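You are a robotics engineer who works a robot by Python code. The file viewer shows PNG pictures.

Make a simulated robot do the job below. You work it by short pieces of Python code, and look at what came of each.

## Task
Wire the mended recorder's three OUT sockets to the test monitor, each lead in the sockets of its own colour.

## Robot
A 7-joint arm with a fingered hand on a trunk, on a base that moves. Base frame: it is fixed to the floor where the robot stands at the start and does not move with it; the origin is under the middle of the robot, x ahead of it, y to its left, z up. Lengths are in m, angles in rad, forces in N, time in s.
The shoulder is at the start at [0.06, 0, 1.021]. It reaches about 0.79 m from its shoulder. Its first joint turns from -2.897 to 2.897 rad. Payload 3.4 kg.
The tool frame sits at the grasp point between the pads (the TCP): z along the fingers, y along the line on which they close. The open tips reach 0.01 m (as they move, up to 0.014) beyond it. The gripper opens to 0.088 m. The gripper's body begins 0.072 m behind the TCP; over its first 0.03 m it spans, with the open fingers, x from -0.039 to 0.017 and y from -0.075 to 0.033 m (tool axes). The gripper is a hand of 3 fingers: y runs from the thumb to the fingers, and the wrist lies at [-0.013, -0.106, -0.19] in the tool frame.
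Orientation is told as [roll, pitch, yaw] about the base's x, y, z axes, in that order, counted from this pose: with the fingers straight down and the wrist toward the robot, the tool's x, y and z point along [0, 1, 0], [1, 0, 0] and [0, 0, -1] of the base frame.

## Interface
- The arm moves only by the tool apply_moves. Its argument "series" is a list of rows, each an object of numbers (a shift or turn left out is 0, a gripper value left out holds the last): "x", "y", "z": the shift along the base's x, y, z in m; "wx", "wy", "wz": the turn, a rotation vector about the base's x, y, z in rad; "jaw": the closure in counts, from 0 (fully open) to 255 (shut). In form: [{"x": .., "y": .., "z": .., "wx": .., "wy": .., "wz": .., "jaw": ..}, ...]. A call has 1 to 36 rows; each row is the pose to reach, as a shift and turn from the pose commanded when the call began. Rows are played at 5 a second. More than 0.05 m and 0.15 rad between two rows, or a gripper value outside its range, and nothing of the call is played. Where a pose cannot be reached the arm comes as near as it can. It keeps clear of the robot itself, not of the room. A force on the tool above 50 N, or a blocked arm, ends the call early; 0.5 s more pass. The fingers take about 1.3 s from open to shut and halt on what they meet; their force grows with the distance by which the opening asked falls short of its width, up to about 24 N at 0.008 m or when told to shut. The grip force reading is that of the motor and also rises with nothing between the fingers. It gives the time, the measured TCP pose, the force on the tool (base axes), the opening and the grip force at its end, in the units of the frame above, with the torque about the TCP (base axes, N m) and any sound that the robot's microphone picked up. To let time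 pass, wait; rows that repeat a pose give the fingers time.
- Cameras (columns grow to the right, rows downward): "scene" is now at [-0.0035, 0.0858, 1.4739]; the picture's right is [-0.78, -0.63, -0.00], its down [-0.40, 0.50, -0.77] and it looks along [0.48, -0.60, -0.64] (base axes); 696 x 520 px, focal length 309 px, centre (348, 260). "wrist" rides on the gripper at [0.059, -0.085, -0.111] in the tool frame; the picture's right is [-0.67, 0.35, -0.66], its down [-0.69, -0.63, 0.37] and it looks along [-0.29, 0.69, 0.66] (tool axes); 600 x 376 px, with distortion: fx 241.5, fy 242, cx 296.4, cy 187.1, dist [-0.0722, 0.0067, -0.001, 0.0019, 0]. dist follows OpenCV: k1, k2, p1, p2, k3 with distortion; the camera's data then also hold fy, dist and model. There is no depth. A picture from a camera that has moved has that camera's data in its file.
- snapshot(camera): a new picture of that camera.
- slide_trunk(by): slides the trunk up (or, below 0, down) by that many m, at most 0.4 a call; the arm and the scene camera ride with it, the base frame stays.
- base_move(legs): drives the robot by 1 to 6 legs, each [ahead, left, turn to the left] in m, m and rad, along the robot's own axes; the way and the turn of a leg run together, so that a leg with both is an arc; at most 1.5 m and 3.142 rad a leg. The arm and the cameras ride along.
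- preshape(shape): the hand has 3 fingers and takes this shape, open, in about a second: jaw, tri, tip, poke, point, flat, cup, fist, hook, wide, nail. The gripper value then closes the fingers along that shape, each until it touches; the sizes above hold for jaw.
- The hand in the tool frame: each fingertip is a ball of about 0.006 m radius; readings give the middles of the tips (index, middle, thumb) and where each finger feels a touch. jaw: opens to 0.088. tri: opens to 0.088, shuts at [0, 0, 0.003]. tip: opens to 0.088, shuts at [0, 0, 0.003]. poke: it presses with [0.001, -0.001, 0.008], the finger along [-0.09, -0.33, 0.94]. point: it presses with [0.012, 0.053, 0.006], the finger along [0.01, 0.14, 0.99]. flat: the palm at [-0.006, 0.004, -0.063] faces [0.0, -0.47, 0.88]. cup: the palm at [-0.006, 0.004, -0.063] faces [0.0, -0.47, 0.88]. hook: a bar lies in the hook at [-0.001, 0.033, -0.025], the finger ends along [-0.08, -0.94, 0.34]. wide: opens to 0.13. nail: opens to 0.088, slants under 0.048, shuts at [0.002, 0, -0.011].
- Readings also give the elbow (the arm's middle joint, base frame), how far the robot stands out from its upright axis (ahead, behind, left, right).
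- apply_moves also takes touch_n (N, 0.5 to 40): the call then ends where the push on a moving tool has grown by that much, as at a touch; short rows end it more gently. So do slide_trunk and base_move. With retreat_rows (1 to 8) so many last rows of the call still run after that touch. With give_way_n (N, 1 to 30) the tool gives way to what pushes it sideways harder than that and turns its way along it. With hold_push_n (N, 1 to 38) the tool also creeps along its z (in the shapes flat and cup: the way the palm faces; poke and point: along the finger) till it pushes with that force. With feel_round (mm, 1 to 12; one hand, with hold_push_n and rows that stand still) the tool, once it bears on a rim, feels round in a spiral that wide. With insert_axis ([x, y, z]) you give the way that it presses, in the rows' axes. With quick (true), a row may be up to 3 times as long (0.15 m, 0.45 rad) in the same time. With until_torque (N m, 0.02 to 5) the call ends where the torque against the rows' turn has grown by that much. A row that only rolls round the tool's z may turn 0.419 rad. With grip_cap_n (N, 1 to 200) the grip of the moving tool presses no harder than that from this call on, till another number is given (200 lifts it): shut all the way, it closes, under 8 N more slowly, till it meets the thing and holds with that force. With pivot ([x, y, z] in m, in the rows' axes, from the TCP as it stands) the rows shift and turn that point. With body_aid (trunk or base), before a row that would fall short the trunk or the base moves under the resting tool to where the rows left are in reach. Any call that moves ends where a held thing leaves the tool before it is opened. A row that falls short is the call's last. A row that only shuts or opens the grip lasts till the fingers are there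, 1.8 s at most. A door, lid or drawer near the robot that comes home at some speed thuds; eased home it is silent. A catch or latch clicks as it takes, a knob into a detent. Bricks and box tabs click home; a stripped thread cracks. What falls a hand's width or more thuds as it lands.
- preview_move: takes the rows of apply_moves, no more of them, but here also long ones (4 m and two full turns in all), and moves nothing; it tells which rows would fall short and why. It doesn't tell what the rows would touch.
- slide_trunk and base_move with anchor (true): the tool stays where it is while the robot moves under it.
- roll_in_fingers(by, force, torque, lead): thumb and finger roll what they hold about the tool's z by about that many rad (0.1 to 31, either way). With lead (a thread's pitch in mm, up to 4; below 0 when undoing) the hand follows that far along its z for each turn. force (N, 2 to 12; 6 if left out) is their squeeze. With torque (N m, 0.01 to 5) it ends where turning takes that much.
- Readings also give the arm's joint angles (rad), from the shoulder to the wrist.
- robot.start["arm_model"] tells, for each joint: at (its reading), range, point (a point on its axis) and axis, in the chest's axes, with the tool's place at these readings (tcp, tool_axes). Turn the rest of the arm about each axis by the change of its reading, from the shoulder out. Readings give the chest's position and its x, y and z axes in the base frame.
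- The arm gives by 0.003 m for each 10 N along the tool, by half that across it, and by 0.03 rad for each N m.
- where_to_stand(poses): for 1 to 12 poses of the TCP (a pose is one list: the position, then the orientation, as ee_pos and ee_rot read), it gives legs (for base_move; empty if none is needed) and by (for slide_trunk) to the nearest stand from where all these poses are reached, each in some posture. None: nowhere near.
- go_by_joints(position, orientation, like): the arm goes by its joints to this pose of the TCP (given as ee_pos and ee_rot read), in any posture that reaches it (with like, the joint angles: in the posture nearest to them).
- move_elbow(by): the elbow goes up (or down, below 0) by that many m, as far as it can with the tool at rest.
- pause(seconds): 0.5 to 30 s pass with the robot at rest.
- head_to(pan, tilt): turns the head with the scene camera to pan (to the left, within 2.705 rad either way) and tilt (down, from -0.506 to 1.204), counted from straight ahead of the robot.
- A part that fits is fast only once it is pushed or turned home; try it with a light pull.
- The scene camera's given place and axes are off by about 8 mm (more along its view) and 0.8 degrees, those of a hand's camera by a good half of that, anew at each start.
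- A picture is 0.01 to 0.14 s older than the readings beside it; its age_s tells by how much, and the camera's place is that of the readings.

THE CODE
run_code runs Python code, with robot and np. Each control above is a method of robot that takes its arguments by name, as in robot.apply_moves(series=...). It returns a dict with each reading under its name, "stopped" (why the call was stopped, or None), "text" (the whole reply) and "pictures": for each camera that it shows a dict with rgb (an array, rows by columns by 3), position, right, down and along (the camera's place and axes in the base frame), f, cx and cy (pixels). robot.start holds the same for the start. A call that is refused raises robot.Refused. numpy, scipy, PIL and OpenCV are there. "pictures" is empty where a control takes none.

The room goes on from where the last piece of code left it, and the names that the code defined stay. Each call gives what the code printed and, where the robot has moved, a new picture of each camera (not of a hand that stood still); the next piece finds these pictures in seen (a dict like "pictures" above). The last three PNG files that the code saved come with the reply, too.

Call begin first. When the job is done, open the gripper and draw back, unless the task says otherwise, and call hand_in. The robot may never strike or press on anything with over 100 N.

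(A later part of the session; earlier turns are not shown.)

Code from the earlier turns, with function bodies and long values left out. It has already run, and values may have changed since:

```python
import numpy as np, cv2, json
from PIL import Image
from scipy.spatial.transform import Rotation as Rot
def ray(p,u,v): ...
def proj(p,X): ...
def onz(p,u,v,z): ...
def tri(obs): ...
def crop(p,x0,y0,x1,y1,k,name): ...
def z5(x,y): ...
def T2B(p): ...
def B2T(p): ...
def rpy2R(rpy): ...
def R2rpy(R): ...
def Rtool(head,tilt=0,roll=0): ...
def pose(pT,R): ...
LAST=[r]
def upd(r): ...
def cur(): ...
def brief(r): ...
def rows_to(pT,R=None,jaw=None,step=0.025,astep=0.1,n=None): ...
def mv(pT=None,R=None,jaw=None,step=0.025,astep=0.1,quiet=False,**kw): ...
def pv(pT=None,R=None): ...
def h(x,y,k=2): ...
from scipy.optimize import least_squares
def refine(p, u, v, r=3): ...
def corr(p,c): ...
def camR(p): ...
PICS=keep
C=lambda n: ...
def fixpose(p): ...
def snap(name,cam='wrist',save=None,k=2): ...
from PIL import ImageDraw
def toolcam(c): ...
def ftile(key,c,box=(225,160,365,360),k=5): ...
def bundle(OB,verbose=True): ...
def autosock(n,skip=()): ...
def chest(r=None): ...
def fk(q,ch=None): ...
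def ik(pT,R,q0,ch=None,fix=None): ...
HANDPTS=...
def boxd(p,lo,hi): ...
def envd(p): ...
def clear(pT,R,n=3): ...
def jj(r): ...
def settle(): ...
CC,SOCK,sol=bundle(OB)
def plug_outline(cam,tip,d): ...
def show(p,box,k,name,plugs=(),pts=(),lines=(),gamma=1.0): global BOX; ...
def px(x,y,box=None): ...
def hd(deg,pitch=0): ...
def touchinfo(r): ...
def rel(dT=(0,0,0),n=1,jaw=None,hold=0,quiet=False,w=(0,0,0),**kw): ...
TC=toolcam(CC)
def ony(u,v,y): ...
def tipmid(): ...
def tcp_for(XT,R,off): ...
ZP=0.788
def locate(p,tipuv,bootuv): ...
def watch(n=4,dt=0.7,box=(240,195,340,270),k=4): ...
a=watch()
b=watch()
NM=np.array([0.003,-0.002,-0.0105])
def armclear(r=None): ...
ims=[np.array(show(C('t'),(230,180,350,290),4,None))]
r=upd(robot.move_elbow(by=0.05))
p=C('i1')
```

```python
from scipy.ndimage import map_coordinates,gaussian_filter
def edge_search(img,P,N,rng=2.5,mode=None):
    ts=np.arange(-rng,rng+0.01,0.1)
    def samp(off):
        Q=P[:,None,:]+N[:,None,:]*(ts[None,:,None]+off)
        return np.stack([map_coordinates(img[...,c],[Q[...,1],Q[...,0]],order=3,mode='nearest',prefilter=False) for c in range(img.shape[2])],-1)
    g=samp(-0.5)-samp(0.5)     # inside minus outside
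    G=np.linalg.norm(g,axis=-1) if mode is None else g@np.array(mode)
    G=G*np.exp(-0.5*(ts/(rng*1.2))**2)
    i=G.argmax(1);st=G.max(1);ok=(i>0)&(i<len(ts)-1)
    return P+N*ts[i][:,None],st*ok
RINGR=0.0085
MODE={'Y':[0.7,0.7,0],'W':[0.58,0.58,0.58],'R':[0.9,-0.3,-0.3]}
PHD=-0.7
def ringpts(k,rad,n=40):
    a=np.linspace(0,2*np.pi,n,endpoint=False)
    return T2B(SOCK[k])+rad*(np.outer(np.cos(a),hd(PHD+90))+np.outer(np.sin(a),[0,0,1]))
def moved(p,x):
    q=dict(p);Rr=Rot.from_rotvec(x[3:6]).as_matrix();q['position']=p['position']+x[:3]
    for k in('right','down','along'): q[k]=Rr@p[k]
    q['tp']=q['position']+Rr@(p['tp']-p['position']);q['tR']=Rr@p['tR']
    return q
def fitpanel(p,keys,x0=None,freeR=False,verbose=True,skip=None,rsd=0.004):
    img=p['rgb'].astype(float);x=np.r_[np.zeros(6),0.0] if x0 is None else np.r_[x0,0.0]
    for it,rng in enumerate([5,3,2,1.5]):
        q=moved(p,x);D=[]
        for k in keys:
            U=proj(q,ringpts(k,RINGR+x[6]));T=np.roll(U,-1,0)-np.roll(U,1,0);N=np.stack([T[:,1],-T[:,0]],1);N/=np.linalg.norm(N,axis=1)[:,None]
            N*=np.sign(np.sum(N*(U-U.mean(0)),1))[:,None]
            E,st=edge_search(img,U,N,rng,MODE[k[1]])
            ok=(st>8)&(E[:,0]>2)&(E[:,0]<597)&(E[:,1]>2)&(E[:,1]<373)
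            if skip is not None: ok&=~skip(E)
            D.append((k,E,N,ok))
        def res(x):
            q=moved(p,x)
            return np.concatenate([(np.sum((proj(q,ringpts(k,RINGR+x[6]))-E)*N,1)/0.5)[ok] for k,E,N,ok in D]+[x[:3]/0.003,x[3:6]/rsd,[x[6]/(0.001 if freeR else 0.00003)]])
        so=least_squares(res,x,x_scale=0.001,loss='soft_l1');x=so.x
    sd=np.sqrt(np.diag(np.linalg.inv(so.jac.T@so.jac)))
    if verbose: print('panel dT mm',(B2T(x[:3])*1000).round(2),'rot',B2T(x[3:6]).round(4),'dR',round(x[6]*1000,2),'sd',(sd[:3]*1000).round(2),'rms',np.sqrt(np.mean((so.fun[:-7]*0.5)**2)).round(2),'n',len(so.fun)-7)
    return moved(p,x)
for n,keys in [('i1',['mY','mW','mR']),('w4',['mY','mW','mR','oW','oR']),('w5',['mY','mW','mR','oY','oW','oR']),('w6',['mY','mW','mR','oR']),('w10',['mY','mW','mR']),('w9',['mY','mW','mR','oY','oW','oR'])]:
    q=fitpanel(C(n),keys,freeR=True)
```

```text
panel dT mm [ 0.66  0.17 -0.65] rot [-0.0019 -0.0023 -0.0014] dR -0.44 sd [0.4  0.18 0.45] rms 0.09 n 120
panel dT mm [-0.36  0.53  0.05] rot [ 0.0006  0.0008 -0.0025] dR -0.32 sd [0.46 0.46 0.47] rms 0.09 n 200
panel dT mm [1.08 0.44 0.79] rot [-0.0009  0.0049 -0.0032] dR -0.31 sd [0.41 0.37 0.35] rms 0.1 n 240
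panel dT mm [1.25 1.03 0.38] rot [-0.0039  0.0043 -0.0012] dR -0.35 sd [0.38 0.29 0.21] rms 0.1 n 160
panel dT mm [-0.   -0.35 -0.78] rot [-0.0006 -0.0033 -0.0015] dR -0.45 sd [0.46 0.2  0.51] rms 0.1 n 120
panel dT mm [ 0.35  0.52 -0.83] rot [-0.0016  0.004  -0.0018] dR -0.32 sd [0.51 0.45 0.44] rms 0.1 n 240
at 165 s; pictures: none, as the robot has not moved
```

```python
RINGR=0.00805
DIM=dict(rb=0.0058,Lb=0.024,Lt=0.004,rt=0.0048,front=0.0185)
def plug_contour(cam,F,d,dim=DIM):
    """F: centre of barrel front face; returns 3D points, outward 3D offset points, and tags"""
    d=d/np.linalg.norm(d);v=cam['position']-F;e1=v-d*(v@d);D=np.linalg.norm(e1);e1/=D;e2=np.cross(d,e1)
    P=[];O=[];tag=[];rb=dim['rb']
    for sg in(1,-1):
        n=e1*rb/D+sg*e2*np.sqrt(1-(rb/D)**2)
        for s_ in np.linspace(0.0012,dim['Lb']-dim['Lt']-0.001,16):
            P.append(F-d*s_+n*rb);O.append(n);tag.append('side')
    for a in np.linspace(-1.05,1.05,15):
        n=e1*np.cos(a)+e2*np.sin(a)
        P.append(F+n*rb);O.append(d);tag.append('front')
    for a in np.linspace(-0.9,0.9,11):
        n=e1*np.cos(a)+e2*np.sin(a)
        P.append(F-d*dim['Lb']+n*dim['rt']);O.append(-d);tag.append('rear')
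    return np.array(P),np.array(O),np.array(tag)
PMODE={'R':[0.82,-0.41,-0.41],'Y':[0.45,0.35,-0.82],'W':None}
def fitplug(cam,F0,d0,col,prior,occ=None,freedim=False,verbose=True,rngs=(4,2.5,1.5,1.5),extra=None):
    img=cam['rgb'].astype(float)
    e1=np.cross(d0,[0.3,0.5,0.8]);e1/=np.linalg.norm(e1);e2=np.cross(d0,e1)
    def unpack(x):
        d=d0+e1*x[3]+e2*x[4];dim=dict(DIM);dim['rb']+=x[5];dim['Lb']+=x[6]
        return F0+x[:3],d/np.linalg.norm(d),dim
    x=np.zeros(7)
    for rng in rngs:
        P,O,tag=plug_contour(cam,*unpack(x));U=proj(cam,P);N=proj(cam,P+O*1e-4)-U
        ax=proj(cam,unpack(x)[0]+unpack(x)[1]*1e-3)-proj(cam,unpack(x)[0]);ax/=np.linalg.norm(ax)
        sd_=tag=='side';N[sd_]-=np.outer(N[sd_]@ax,ax);N/=np.linalg.norm(N,axis=1)[:,None]
        E,st=edge_search(img,U,N,rng,PMODE[col])
        ok=st>8
        if occ is not None: ok&=~occ(U)
        wt=np.where(tag=='rear',0.5,1.0)
        def res(x):
            F,d,dim=unpack(x)
            return np.concatenate([(wt*np.sum((proj(cam,plug_contour(cam,F,d,dim)[0])-E)*N,1)/0.35)[ok],prior(F,d),x[5:]/(0.002 if freedim else 0.0002),[] if extra is None else extra(F,d)])
        so=least_squares(res,x,x_scale=[.001]*3+[.03]*2+[.001]*2,loss='soft_l1');x=so.x
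    F,d,dim=unpack(x)
    if verbose: print('plug F',F.round(4),'d',d.round(3),'ddim',(x[5:]*1000).round(2),'rms',np.sqrt(np.mean((so.fun[:ok.sum()]*0.35)**2)).round(2),'n',ok.sum(),'sd',np.sqrt(np.diag(np.linalg.inv(so.jac.T@so.jac)))[:5].round(4))
    global EDG;EDG=E[ok]
    return F,d
def drawedges(im):
    d=ImageDraw.Draw(im);x0,y0,k=BOX
    for u,v in EDG:
        u=(u-x0+0.5)*k-0.5;v=(v-y0+0.5)*k-0.5;d.ellipse([u-2,v-2,u+2,v+2],fill='blue')
    return im
p=C('g2');show(p,(220,170,350,300),8,None)
F0=onz(p,*px(522,447),ZP)
F,d=fitplug(p,F0,hd(78),'R',lambda F,d:[(F[2]-ZP)/0.0001,d[2]/0.003],occ=lambda U:(U[:,0]>320.5)&(U[:,1]<246),freedim=True)
print(B2T(F),B2T(d),'tip',B2T(onz(p,*px(283,310),ZP)),np.linalg.norm(onz(p,*px(283,310),ZP)-F))
drawedges(show(p,(240,195,340,275),12,None,plugs=[(F+d*0.0185,d)])).save('a.png')
F,d=fitplug(p,F0,hd(78),'R',lambda F,d:[(F[2]-ZP)/0.0001,d[2]/0.3],occ=lambda U:(U[:,0]>320.5)&(U[:,1]<246),freedim=True)
```

```text
plug F [ 0.5681 -0.3858  0.788 ] d [ 0.559  0.829 -0.   ] ddim [-0.07  1.22] rms 0.09 n 52 sd [0.0001 0.0001 0.0001 0.0075 0.003 ]
[ 0.6686 -0.157   0.788 ] [ 0.2247  0.9744 -0.    ] tip [ 0.6728 -0.1384  0.788 ] 0.019004316266266127
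plug F [ 0.5681 -0.3859  0.788 ] d [ 0.565  0.825 -0.012] ddim [-0.07  1.16] rms 0.1 n 52 sd [0.0002 0.0002 0.0001 0.0267 0.0397]
at 165 s; pictures: a.png
```

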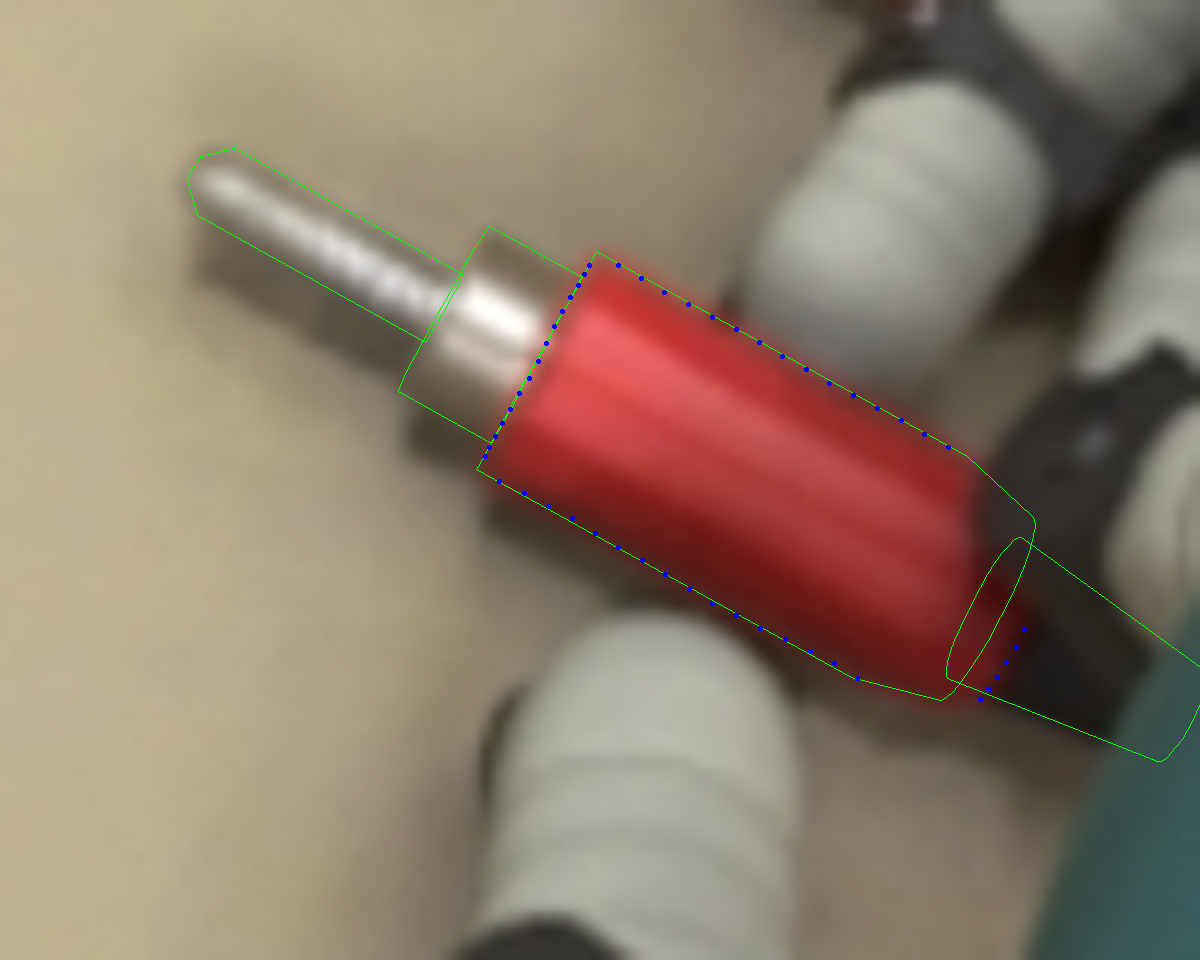

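```python
DIM.update(rb=0.00573,Lb=0.0252,front=0.0188)
def touchmean(n=3):
    T=[]
    for i in range(n):
        r=upd(robot.pause(seconds=0.5));t=r.get('touch')
        if t and t[0] is not None and t[2] is not None: T.append([t[0],t[2]])
    return np.mean(T,0) if T else None
HELD={}
def heldfit(name,col,pinch=None,verbose=True,F0=None,d0=None,ysd=0.0005):
    cam=dict(TC);cam['rgb']=PICS[name]['rgb']
    ft=np.array(LAST[0]['fingertips'])
    if pinch is None: pinch=(ft[0]+ft[2])/2+[0,0.0006,0]
    ut=proj(TC,ft[2]);ui=proj(TC,ft[0])
    def occ(U):
        return (np.linalg.norm(U-ut,axis=1)<16.5)|((U[:,1]>ut[1])&(abs(U[:,0]-ut[0])<17))|(np.linalg.norm(U-ui,axis=1)<11)|((U[:,0]-325)*0.88+(U[:,1]-268)*0.47>0)
    def prior(F,d):
        Q=F+d*((pinch-F)@d);return [(Q[1]-pinch[1])/ysd,(Q[2]-pinch[2])/0.002,d[1]/0.1]
    F0=HELD.get('F') if F0 is None else F0;d0=HELD.get('d') if d0 is None else d0
    F,d=fitplug(cam,F0,d0,col,prior,occ,verbose=verbose)
    HELD.update(F=F,d=d,tip=F+d*DIM['front'],cam=cam)
    return F,d
def align(name,key,keys,col,pinch=None,x0=None,img='a.png',box=None,panel=True,skip=None):
    F,d=heldfit(name,col,pinch)
    q=fitpanel(C(name),keys,x0,freeR=True,skip=skip) if panel else C(name)
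    tipW=q['tp']+q['tR']@HELD['tip'];dW=q['tR']@d
    e=SOCK[key]-B2T(tipW);dT=B2T(dW)
    lat=e[1]-e[0]*np.tan(np.radians(PHD))
    print(f'socket - tip: ahead {e[0]*1e3:.1f} left {lat*1e3:.1f} up {e[2]*1e3:.1f} mm; heading {np.degrees(np.arctan2(dT[1],dT[0]))-PHD:.1f} pitch {np.degrees(np.arcsin(dT[2])):.1f}')
    if img:
        u=proj(q,T2B(SOCK[key]))
        box=box or (min(u[0],250)-25,min(u[1],210)-25,340,275)
        k=int(min(12,1400/(box[2]-box[0])))
        drawedges(show(q,box,k,None,plugs=[(tipW,dW)],pts=[T2B(SOCK[key])],gamma=0.8)).save(img)
    HELD.update(q=q,tipW=tipW,dW=dW,e=np.array([e[0],lat,e[2]]))
    return HELD['e'],dW
tm=touchmean(4);print(tm,tm.mean(0))
snap('i1')
d0=np.array([np.cos(np.radians(25)),0,np.sin(np.radians(25))])
HELD.update(F=tm.mean(0)+d0*0.012,d=d0)
e,dW=align('i1','mR',['mY','mW','mR'],'R',tm.mean(0))
```

```text
[[ 0.0031  0.0043 -0.0109]
 [ 0.0028 -0.0069 -0.012 ]] [ 0.0029 -0.0013 -0.0114]
plug F [ 0.0129 -0.0016 -0.0059] d [ 0.93  -0.028  0.368] ddim [-0.05 -0.05] rms 0.13 n 32 sd [0.0005 0.0006 0.0008 0.0093 0.0405]
panel dT mm [ 0.7   0.18 -0.69] rot [-0.0017 -0.002  -0.0014] dR 0.0 sd [0.4  0.17 0.44] rms 0.08 n 120
socket - tip: ahead 40.1 left -0.8 up -0.2 mm; heading 3.4 pitch 2.4
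at 167 s; pictures: scene, wrist, a.png
```

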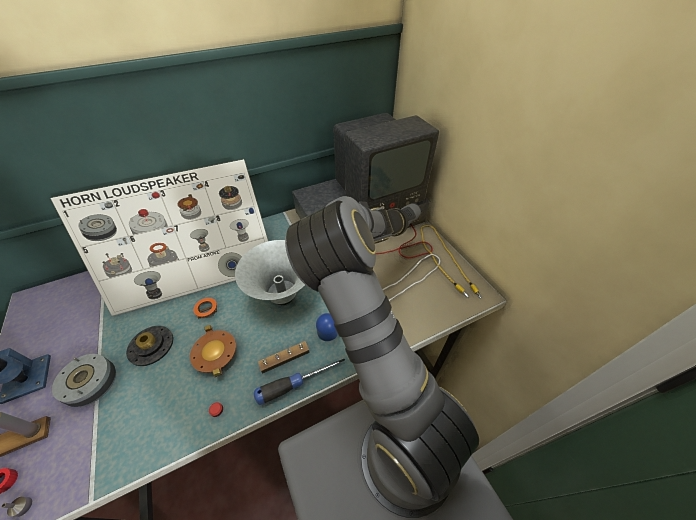

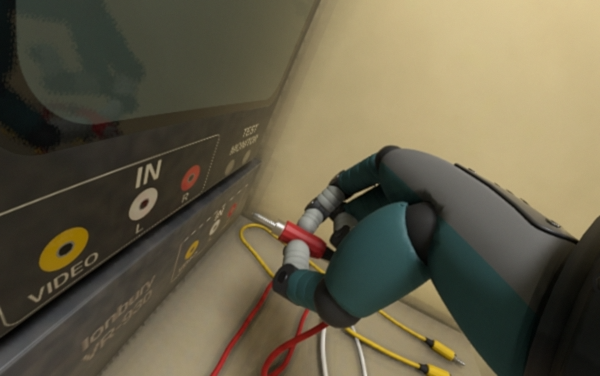

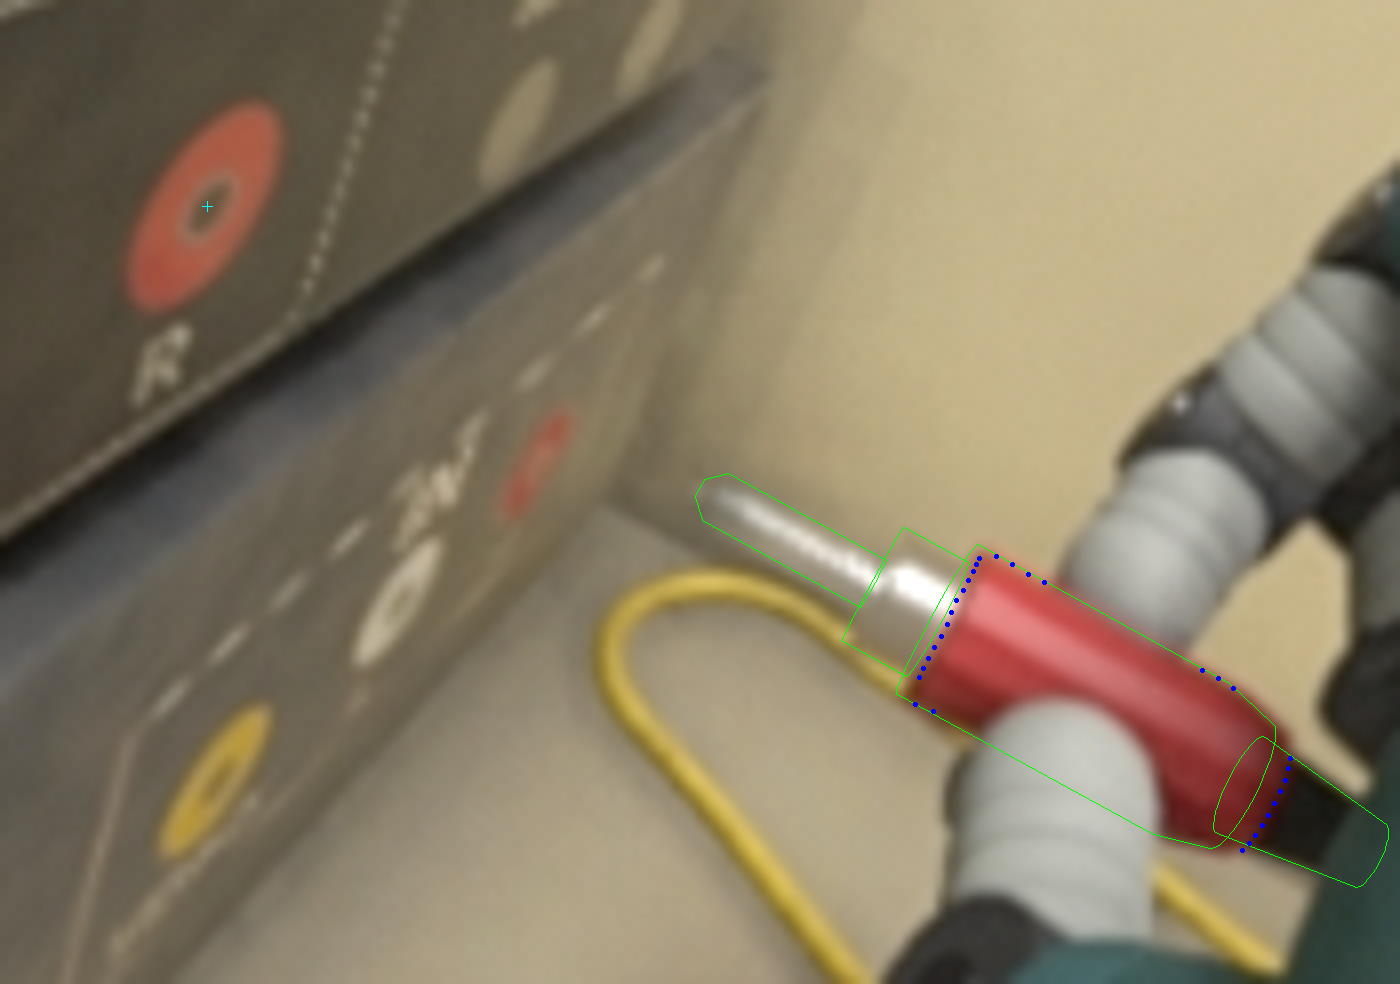

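```python
PROF=[(0,0.0007),(0.0012,0.0018),(0.0138,0.0018),(0.0138,0.0044),(0.0188,0.0044),(0.0188,0.00573),(0.040,0.00573),(0.044,0.0048),(0.044,0.0039),(0.053,0.0024)]
def correct(stand,gain=1.0,roll=0.0,n=None,rot=True,**kw):
    e=HELD['e'];dW=HELD['dW'];ax=hd(PHD)
    w=np.cross(dW,ax)*gain*(1 if rot else 0)+ax*np.radians(roll)
    arm=cur()[1]@HELD['tip']
    dp=ax*(e[0]-stand)+hd(PHD+90)*e[1]+np.array([0,0,e[2]])+arm-Rot.from_rotvec(w).apply(arm)
    n=n or int(max(2,np.ceil(np.linalg.norm(dp)/0.005),np.ceil(np.linalg.norm(w)/0.03)))
    p0,R_=cur();Rn=Rot.from_rotvec(w).as_matrix()@R_
    print('clear there',clear(B2T(p0+dp),Rn,2),'seated',clear(B2T(p0+dp+ax*(stand+0.0138)),Rn,2))
    return rel(B2T(dp),n=n,w=B2T(w),hold=1,**kw)
HANDPTS=HANDPTS[:8]+[((0.007,0.028,-0.045),0.009),((-0.012,0.022,-0.045),0.009),((0.004,0.024,-0.02),0.007),((0.002,-0.034,-0.018),0.009),((0.003,-0.04,-0.05),0.015),((0.025,-0.08,-0.127),0.012)]
r=correct(0.012,gain=0.8,roll=-3,touch_n=3);jj(r)
tm=touchmean(2);snap('i2');e,dW=align('i2','mR',['mY','mW','mR'],'R',tm.mean(0))
```

```text
clear there [(0.0144, 0, 'mon'), (0.0322, 11, 'mon')] seated [(0.0064, 11, 'mon'), (0.0069, 0, 'mon')]
t 168.5 pT [ 0.6944 -0.3522  0.891 ] x [0.928 0.12  0.353] z [ 0.372 -0.373 -0.85 ] F_T [-0.3  0.7  0. ] w 0.0062 ff 7.2 stop None
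   | touch: [[0.0029, 0.0046, -0.0106], -, [0.0027, -0.0069, -0.0117]]
   | joints allow a turn about the tool's z of: [1.745, -0.175]
tips [[0.0029, 0.0079, -0.011], [-0.0068, -0.0021, -0.0506], [0.0035, -0.0115, -0.0112]] touch [[0.0029, 0.0046, -0.0106], None, [0.0027, -0.0069, -0.0117]] mean None
[-0.197, 0.803, -0.656, 1.667, 1.874, -0.508, -0.564] [ 0.405 -0.032  1.181]
plug F [ 0.0134 -0.0022 -0.0065] d [ 0.938 -0.04   0.344] ddim [-0.01 -0.03] rms 0.07 n 26 sd [0.0005 0.0006 0.0008 0.0121 0.0386]
panel dT mm [-0.34 -0.05 -0.66] rot [-0.0001 -0.0046  0.0013] dR -0.02 sd [0.3  0.2  0.54] rms 0.12 n 115
socket - tip: ahead 11.7 left -1.2 up -0.7 mm; heading 2.0 pitch 1.6
at 170 s; pictures: scene, wrist, a.png
```

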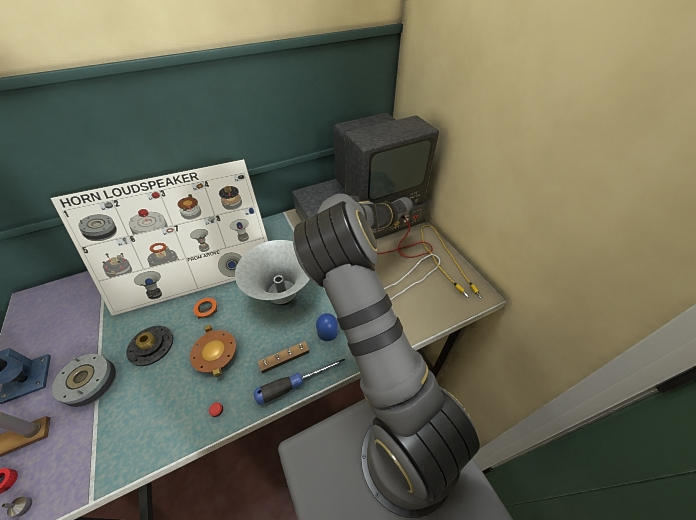

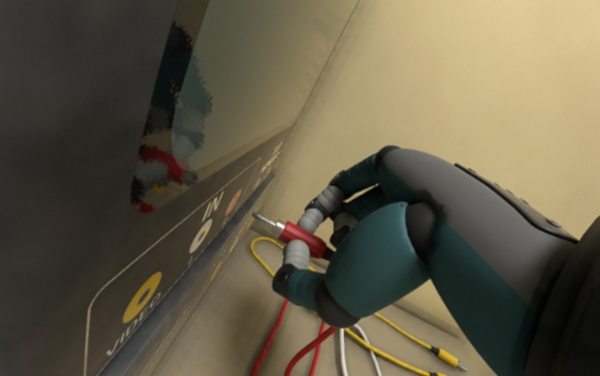

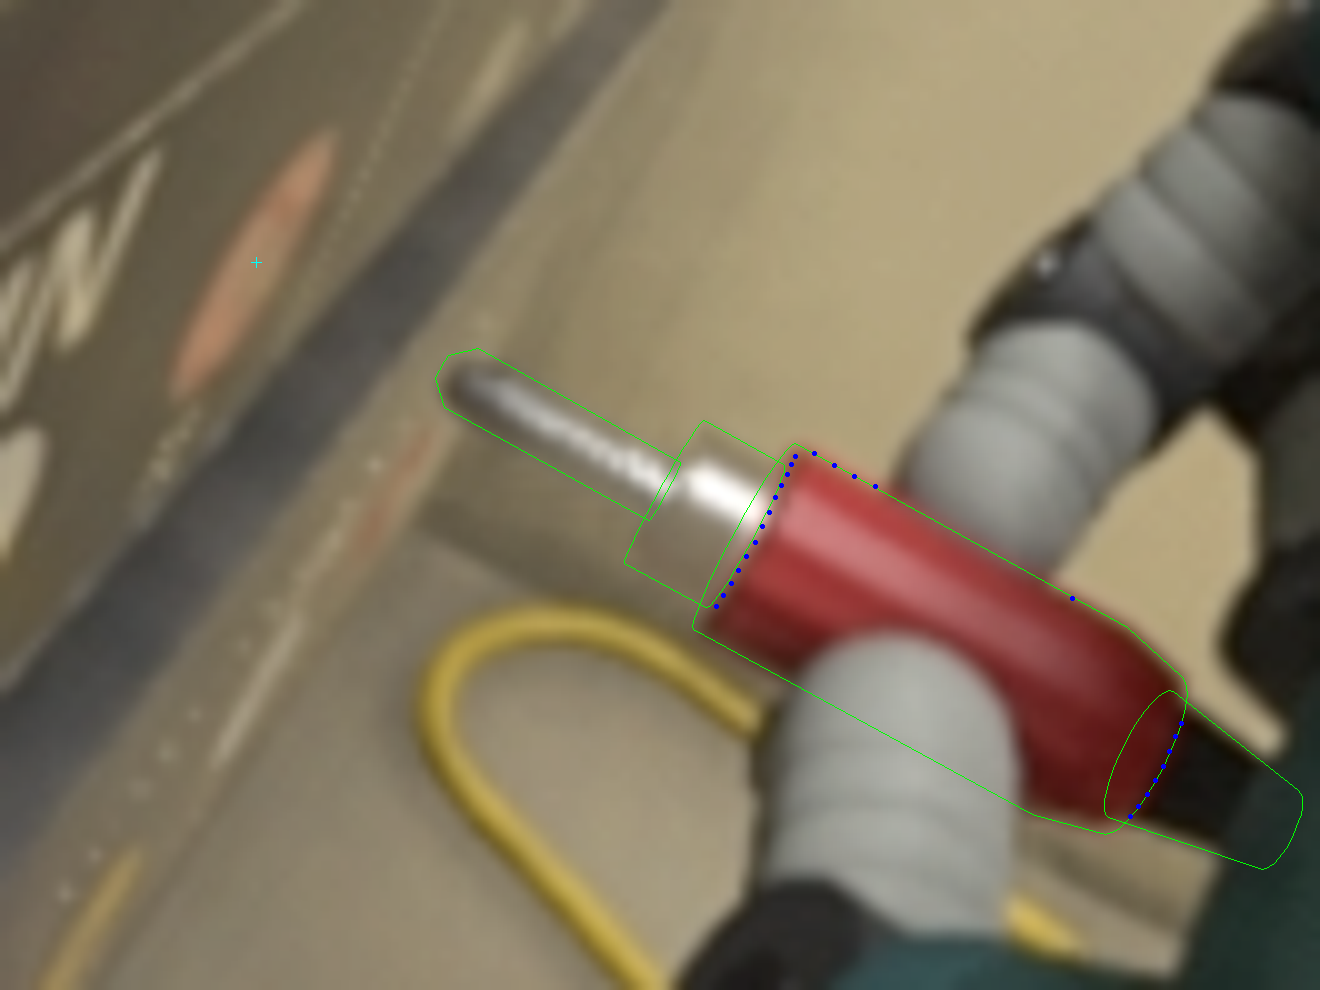

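```python
HELD['e'][1:]*=0.85
r=correct(0.004,rot=False,touch_n=3)
p_start=B2T(cur()[0]);AXT=B2T(hd(PHD))
r=rel(AXT*0.011,n=11,touch_n=2.5);print('went',(B2T(cur()[0])-p_start)*1000)
settle();snap('i3');show(C('i3'),(220,180,340,275),11,'a.png',gamma=0.8)
```

```text
clear there [(0.0088, 0, 'mon'), (0.0237, 11, 'mon')] seated [(0.0057, 0, 'mon'), (0.0059, 11, 'mon')]
t 170.9 pT [ 0.7025 -0.3533  0.8911] x [0.928 0.12  0.353] z [ 0.372 -0.373 -0.85 ] F_T [-0.4 -1.  -0.1] w 0.0062 ff 7.0 stop None
   | touch: [[0.0036, 0.0039, -0.0115], -, [0.0027, -0.0069, -0.0121]]
   | joints allow a turn about the tool's z of: [1.571, -0.175]
tips [[0.0029, 0.0079, -0.011], [-0.0068, -0.0021, -0.0506], [0.0035, -0.0115, -0.0112]] touch [[0.0036, 0.0039, -0.0115], None, [0.0027, -0.0069, -0.0121]] mean None
t 173.8 pT [ 0.7112 -0.3543  0.8929] x [0.927 0.119 0.355] z [ 0.373 -0.375 -0.849] F_T [-1.9 -0.9  0.1] w 0.0053 ff 13.5 stop stopped in row 11: the force on the tool changed by as much as was asked; the commanded pose now lies on the row's line, as far along as the tool got
   | touch: [[0.006, 0.0043, -0.0096], -, [0.0037, -0.0066, -0.0108]]
   | joints allow a turn about the tool's z of: [1.396, -0.349]
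   | stopped in row 11: the force on the tool changed by as much as was asked; the commanded pose now lies on the row's line, as far along as the tool got
tips [[0.0052, 0.0082, -0.01], [-0.0068, -0.0021, -0.0506], [0.0014, -0.0096, -0.012]] touch [[0.006, 0.0043, -0.0096], None, [0.0037, -0.0066, -0.0108]] mean None
went [ 8.7507 -1.037   1.8   ]
at 174 s; pictures: scene, wrist, a.png
```

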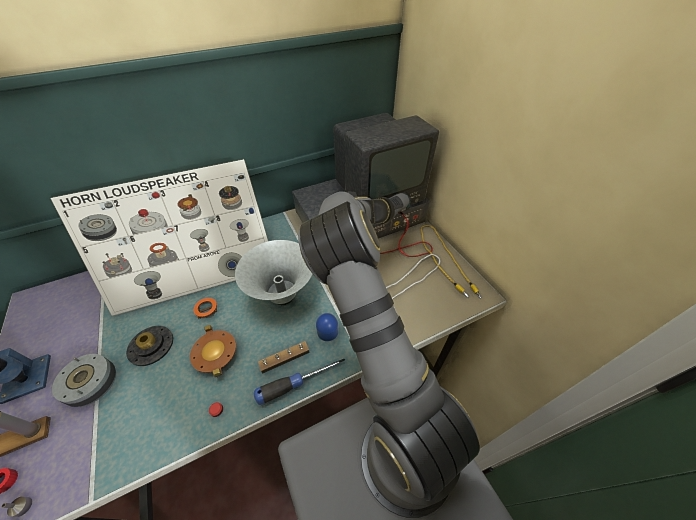

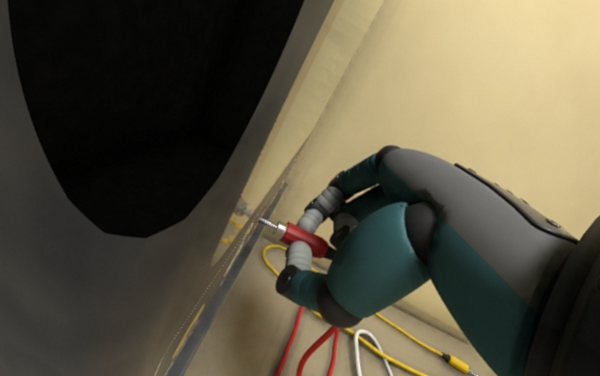

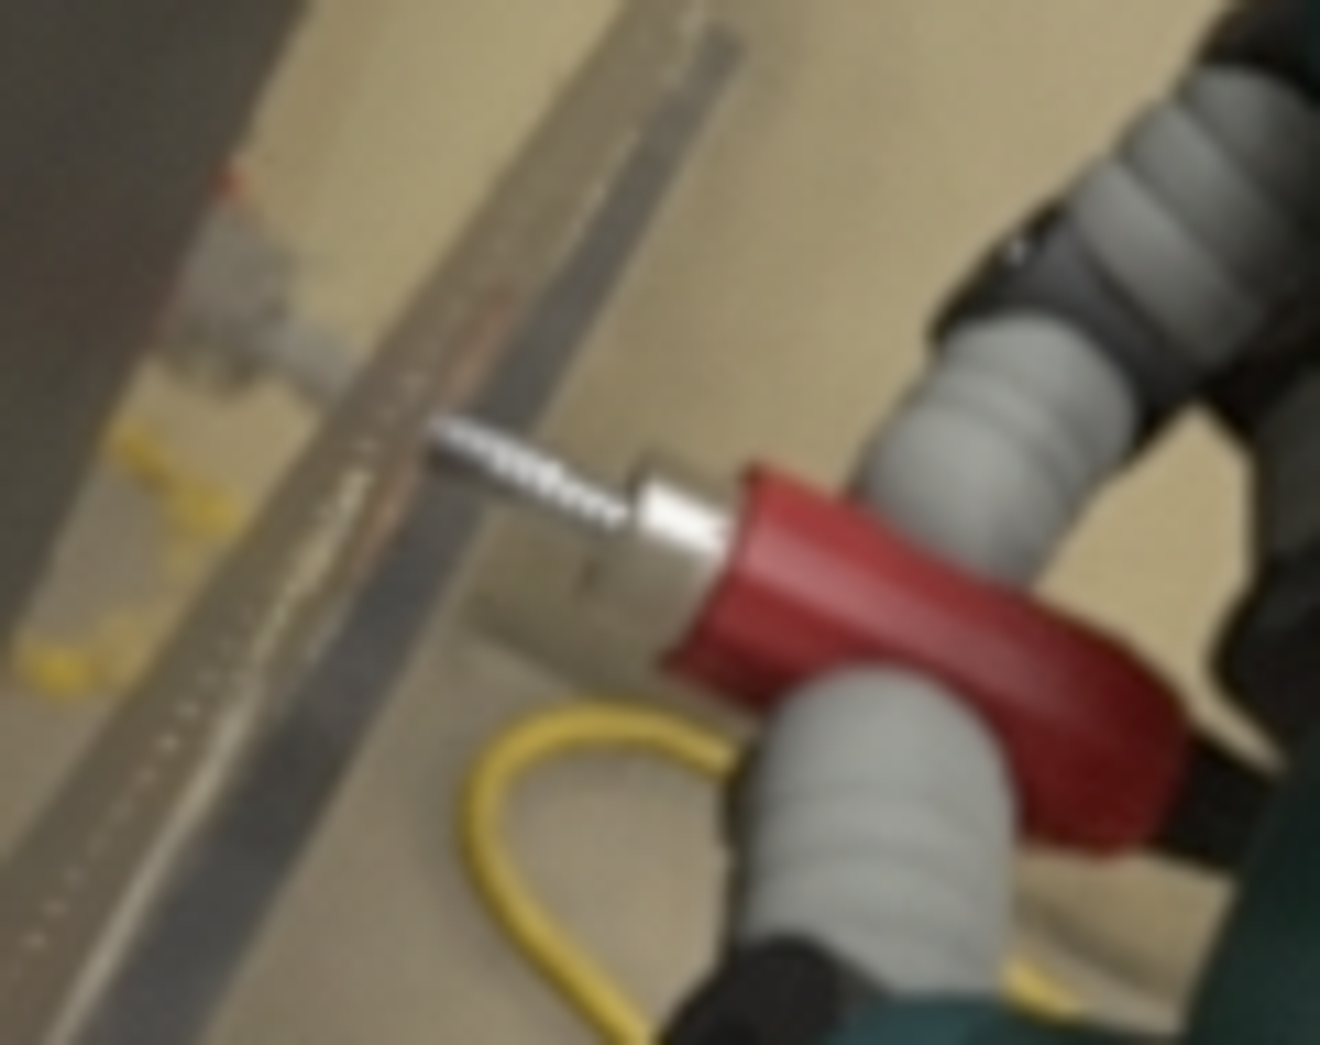

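```python
tm=touchmean(2);print(tm.mean(0),B2T(LAST[0]['mean force']));snap('i3');e,dW=align('i3','mR',['mY','mW','mR'],'R',tm.mean(0),panel=False,img=None)
ims=[]
for i in range(3):
    r=rel(AXT*0.002,n=2,hold=2,touch_n=8)
    snap('t');ims.append(np.array(show(C('t'),(240,190,340,275),5,None,gamma=0.8)))
Image.fromarray(np.hstack(ims)).save('a.png')
```

```text
[ 0.0041 -0.0015 -0.0097] [-2.4368 -0.0129 -0.07  ]
plug F [ 0.013  -0.0026 -0.0065] d [ 0.927 -0.128  0.353] ddim [ 0.02 -0.04] rms 0.06 n 21 sd [0.0005 0.0006 0.0008 0.0227 0.0352]
socket - tip: ahead -4.2 left -1.8 up -1.5 mm; heading 6.3 pitch -1.2
t 176.4 pT [ 0.712  -0.3533  0.8927] x [0.928 0.12  0.353] z [ 0.372 -0.376 -0.849] F_T [-3.9  0.3 -0.9] w 0.0051 ff 16.3 stop None
   | mean force: [-4.47, 0.81, -0.33]
   | touch: [[0.0047, 0.004, -0.0101], -, [0.0032, -0.0075, -0.0103]]
   | joints allow a turn about the tool's z of: [1.396, -0.349]
tips [[0.006, 0.0068, -0.0099], [-0.0068, -0.0021, -0.0506], [0.0021, -0.0102, -0.0122]] touch [[0.0047, 0.004, -0.0101], None, [0.0032, -0.0075, -0.0103]] mean [-4.5 -0.8 -0.3]
t 177.4 pT [ 0.7128 -0.3544  0.8914] x [0.928 0.119 0.353] z [ 0.371 -0.376 -0.849] F_T [-7.1 -1.3  0.2] w 0.0051 ff 16.4 stop None
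   | mean force: [-7.0, 1.57, -0.72]
   | touch: [[0.0051, 0.0039, -0.0101], -, [0.0032, -0.007, -0.0111]]
   | joints allow a turn about the tool's z of: [1.396, -0.349]
tips [[0.006, 0.0068, -0.0099], [-0.0068, -0.0021, -0.0506], [0.0019, -0.0108, -0.012]] touch [[0.0051, 0.0039, -0.0101], None, [0.0032, -0.007, -0.0111]] mean [-7.1 -1.  -0.7]
t 178.5 pT [ 0.714  -0.3539  0.892 ] x [0.927 0.121 0.355] z [ 0.373 -0.375 -0.848] F_T [-8.7  0.4 -0.5] w 0.0051 ff 15.8 stop None
   | mean force: [-7.08, 3.77, -0.61]
   | touch: [[0.0051, 0.0042, -0.0099], -, [0.0037, -0.0068, -0.0107]]
   | joints allow a turn about the tool's z of: [1.222, -0.349]
tips [[0.005, 0.0072, -0.0104], [-0.0068, -0.0021, -0.0506], [0.0018, -0.0106, -0.0115]] touch [[0.0051, 0.0042, -0.0099], None, [0.0037, -0.0068, -0.0107]] mean [-8.   1.  -0.6]
at 179 s; pictures: scene, wrist, a.png
```

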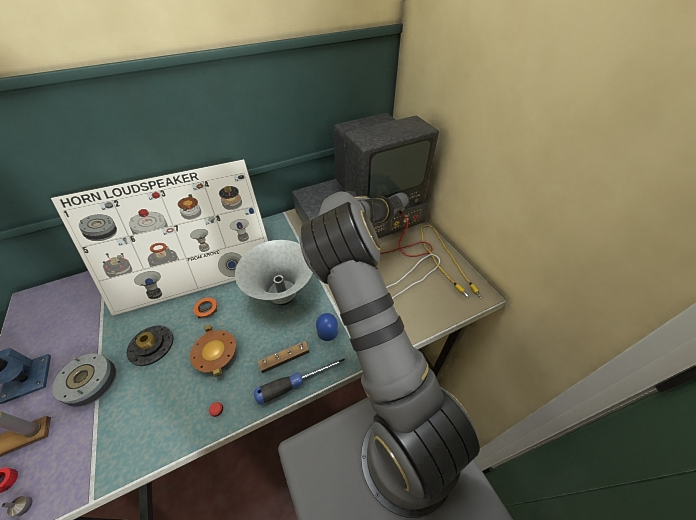

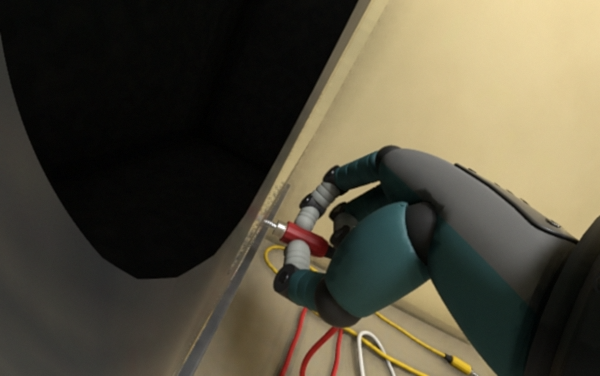

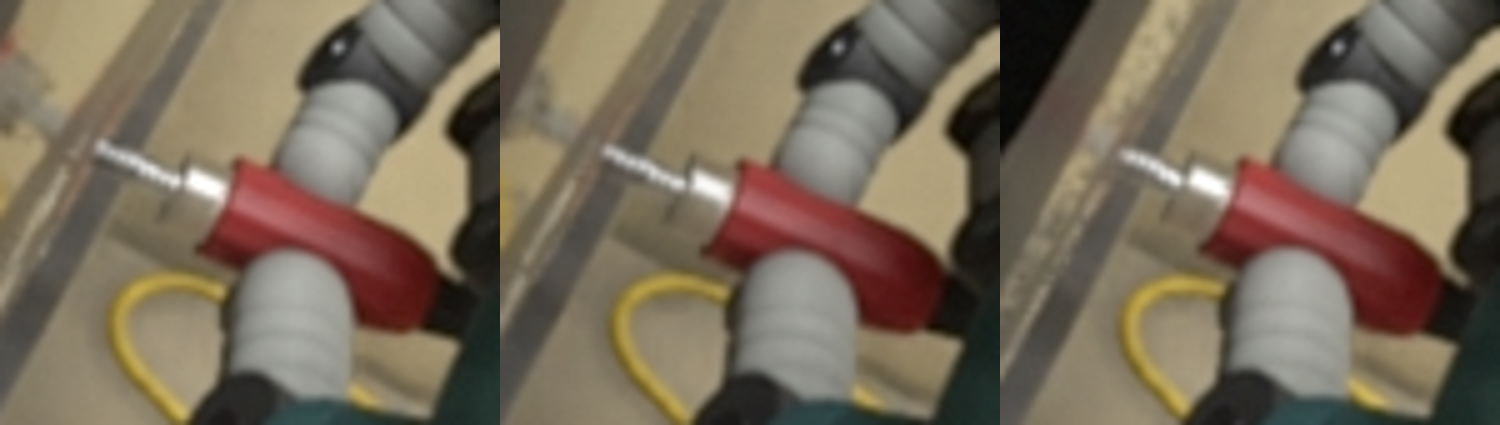

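```python
print('lens',B2T(C('t')['position']),armclear())
ims=[]
for i in range(3):
    r=rel(AXT*0.002+np.array([0,0.0005,0]),n=2,hold=2,touch_n=6)
    snap('t');ims.append(np.array(show(C('t'),(240,190,340,275),5,None,gamma=0.8)))
    print('torque',B2T(r['ft_torque']))
    if r['stopped'] or B2T(r['force'])[0]<-14: break
Image.fromarray(np.hstack(ims)).save('a.png')
```

```text
lens [ 0.7339 -0.2364  0.9742] ((0.054, 'mon'), [(0.0054, 0, 'mon')])
t 179.5 pT [ 0.7152 -0.353   0.8914] x [0.928 0.121 0.353] z [ 0.372 -0.376 -0.849] F_T [-11.5  -0.1  -2.8] w 0.0054 ff 16.3 stop None
   | mean force: [-11.09, 4.5, -2.66]
   | touch: [[0.005, 0.0043, -0.0091], -, [0.0041, -0.0076, -0.0093]]
   | joints allow a turn about the tool's z of: [1.222, -0.349]
tips [[0.005, 0.0072, -0.0104], [-0.0068, -0.0021, -0.0506], [0.0033, -0.0105, -0.0114]] touch [[0.005, 0.0043, -0.0091], None, [0.0041, -0.0076, -0.0093]] mean [-12.    0.2  -2.7]
torque [ 0.0265 -0.097   0.07  ]
t 180.5 pT [ 0.7161 -0.3541  0.8906] x [0.928 0.121 0.353] z [ 0.372 -0.376 -0.849] F_T [-14.4   1.5  -2.9] w 0.0054 ff 15.7 stop None
   | mean force: [-12.47, 6.06, -3.6]
   | touch: [[0.0048, 0.0043, -0.009], -, [0.0035, -0.0072, -0.0103]]
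   | joints allow a turn about the tool's z of: [1.222, -0.349]
tips [[0.005, 0.0072, -0.0104], [-0.0068, -0.0021, -0.0506], [0.0026, -0.0106, -0.0117]] touch [[0.0048, 0.0043, -0.009], None, [0.0035, -0.0072, -0.0103]] mean [-13.8   1.2  -3.6]
torque [-0.0073 -0.1206  0.03  ]
at 181 s; pictures: scene, wrist, a.png
```

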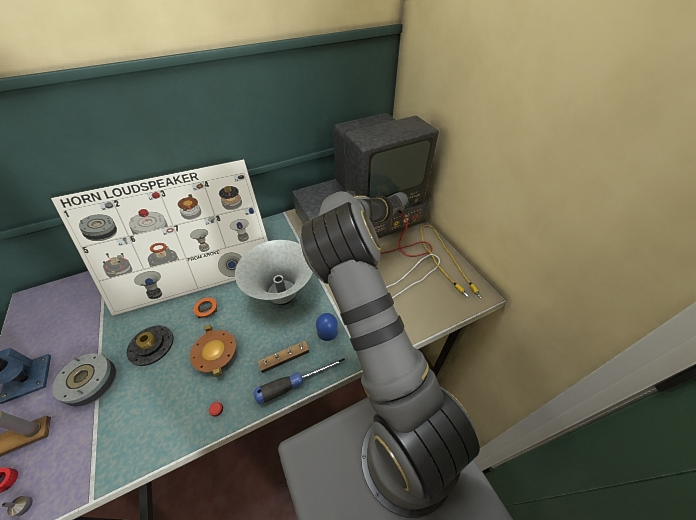

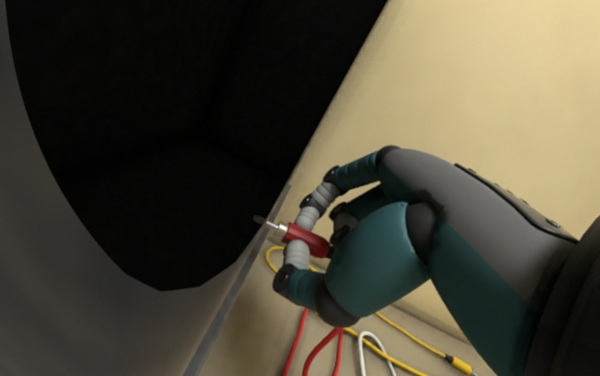

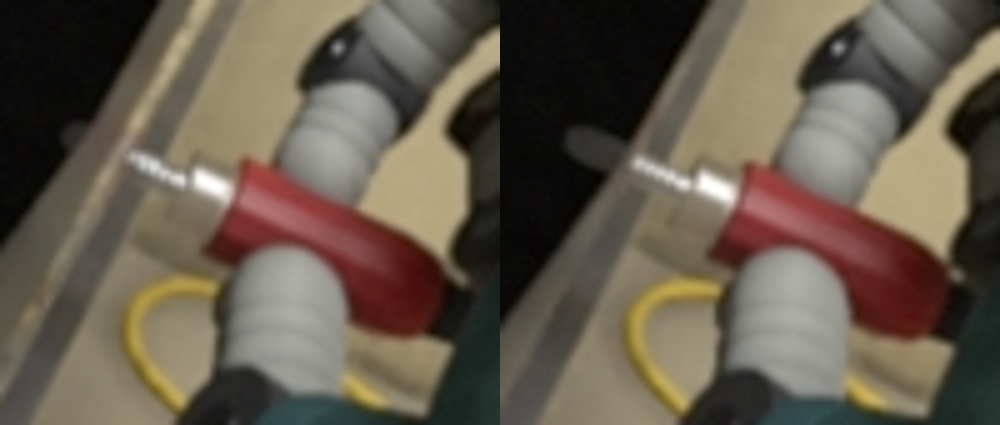

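```python
def meanF(r): return B2T(r['mean force'] if 'mean force' in r else r['force'])
def seat_steps(n,Fmax=14,adv=0.0012,g=0.0003,box=(240,190,340,275),pics=True,minadv=-0.002):
    ims=[];F=meanF(LAST[0])
    for i in range(n):
        push=-F@AXT;lat=F-AXT*(F@AXT)
        a=float(np.clip((Fmax-push)*0.0003,minadv,adv))
        d=AXT*a+np.clip(lat*g,-0.0012,0.0012)
        r=rel(d,n=1,hold=3,quiet=True);F=meanF(r)
        snd=[l for l in r['text'].split('\n') if 'sound' in l or 'click' in l]
        print(i,'step',(d*1e3).round(1),'pT',B2T(r['ee_pos']).round(4),'F',F.round(1),'ff',r['finger_force'],r['fingertips'][0][0],r['fingertips'][2][0],snd)
        if pics: snap('t');ims.append(np.array(show(C('t'),box,4,None,gamma=0.8)))
        if r['stopped']: break
    if pics:
        while len(ims)%4: ims.append(ims[0]*0)
        Image.fromarray(np.vstack([np.hstack(ims[i:i+4]) for i in range(0,len(ims),4)])).save('a.png')
seat_steps(4,Fmax=12)
```

```text
0 step [-0.5  0.3 -1.1] pT [ 0.7165 -0.3528  0.8904] F [-12.1   1.   -1.9] ff 16.3 0.005 0.0031 []
1 step [-0.   0.3 -0.6] pT [ 0.7164 -0.3527  0.8901] F [-10.6   0.6  -1.5] ff 15.6 0.005 0.0038 []
2 step [ 0.4  0.1 -0.4] pT [ 0.7168 -0.3529  0.8899] F [-11.2   1.2  -1.4] ff 16.2 0.005 0.0038 []
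3 step [ 0.2  0.3 -0.4] pT [ 0.7188 -0.3522  0.8896] F [-11.2  -0.   -0.6] ff 16.7 0.005 0.0038 []
at 184 s; pictures: scene, wrist, a.png
```

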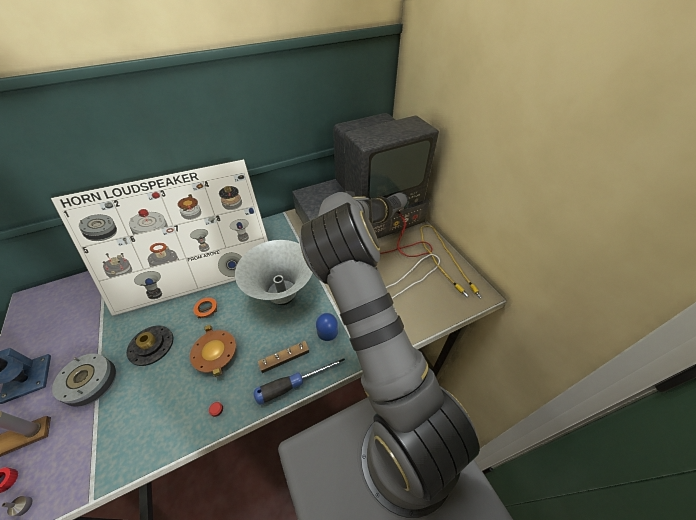

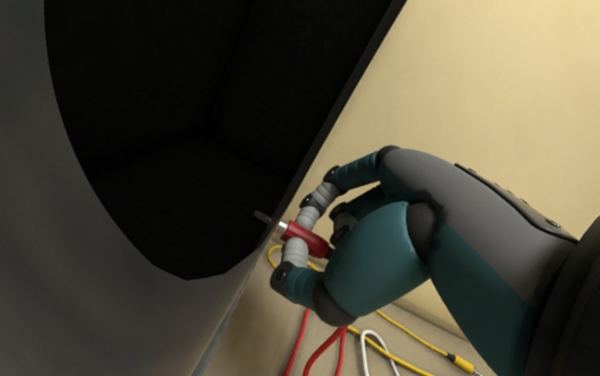

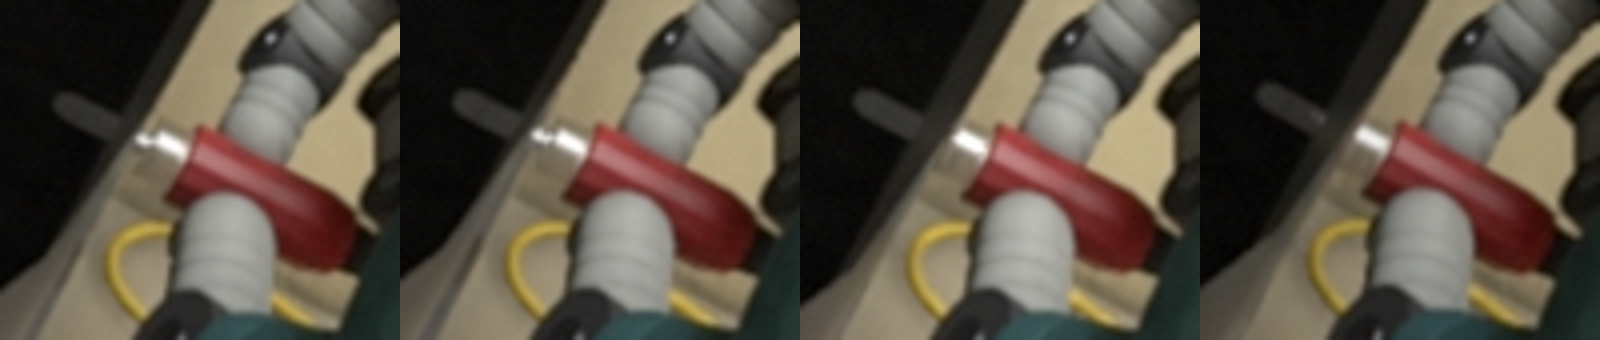

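```python
seat_steps(4,Fmax=17,adv=0.001)
print(B2T(LAST[0]['ft_torque']),LAST[0]['text'])
```

```text
0 step [ 1.  -0.1 -0.2] pT [ 0.719  -0.352   0.8895] F [-10.1   0.4  -1.1] ff 16.0 0.005 0.0038 []
1 step [ 1.   0.1 -0.3] pT [ 0.7213 -0.3525  0.8893] F [-9.1  0.4  0.2] ff 15.9 0.005 0.0038 []
2 step [1.  0.1 0.1] pT [ 0.7202 -0.3518  0.8896] F [-9.3 -0.9  0. ] ff 15.5 0.005 0.0038 []
3 step [ 1.  -0.3  0. ] pT [ 0.7207 -0.3521  0.8898] F [-10.8   0.5  -0.8] ff 16.2 0.005 0.0038 []
[ 0.0193 -0.0783  0.04  ] t: 187.9
ee_pos: [0.547, -0.5867, 0.8898]
ee_rot: [0.396, -0.404, -1.97]
force: [-9.4, 4.4, -0.6]
mean force: [-9.9, 4.3, -0.78]
ft_torque: [-0.01, -0.08, 0.04]
width: 0.0064
finger_force: 16.2
shape: nail
fingertips: [[0.005, 0.0072, -0.0104], [-0.0068, -0.0021, -0.0506], [0.0038, -0.011, -0.012]]
touch: [[0.0049, 0.0045, -0.0103], -, [0.0046, -0.0067, -0.0117]]
joint angles: [-0.122, 0.864, -0.574, 1.515, 1.958, -0.564, -0.672]
elbow: [0.3729, -0.1894, 1.165]
joints allow a turn about the tool's z of: [1.222, -0.349]
trunk travel left (down, up): [-0.493, 0.097]
robot x, y, heading: [0.1126, -0.1021, -0.369]
stands out: [0.61, 0.272, 0.257, 0.33]
chest position: [0.112, -0.0974, 1.019]
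chest axes: [[0.9326, -0.361, 0.0012], [0.361, 0.9326, -0.0004], [-0.001, 0.0008, 1.0]]
head pan, tilt: [-0.449, 0.852]
at 188 s; pictures: scene, wrist, a.png
```

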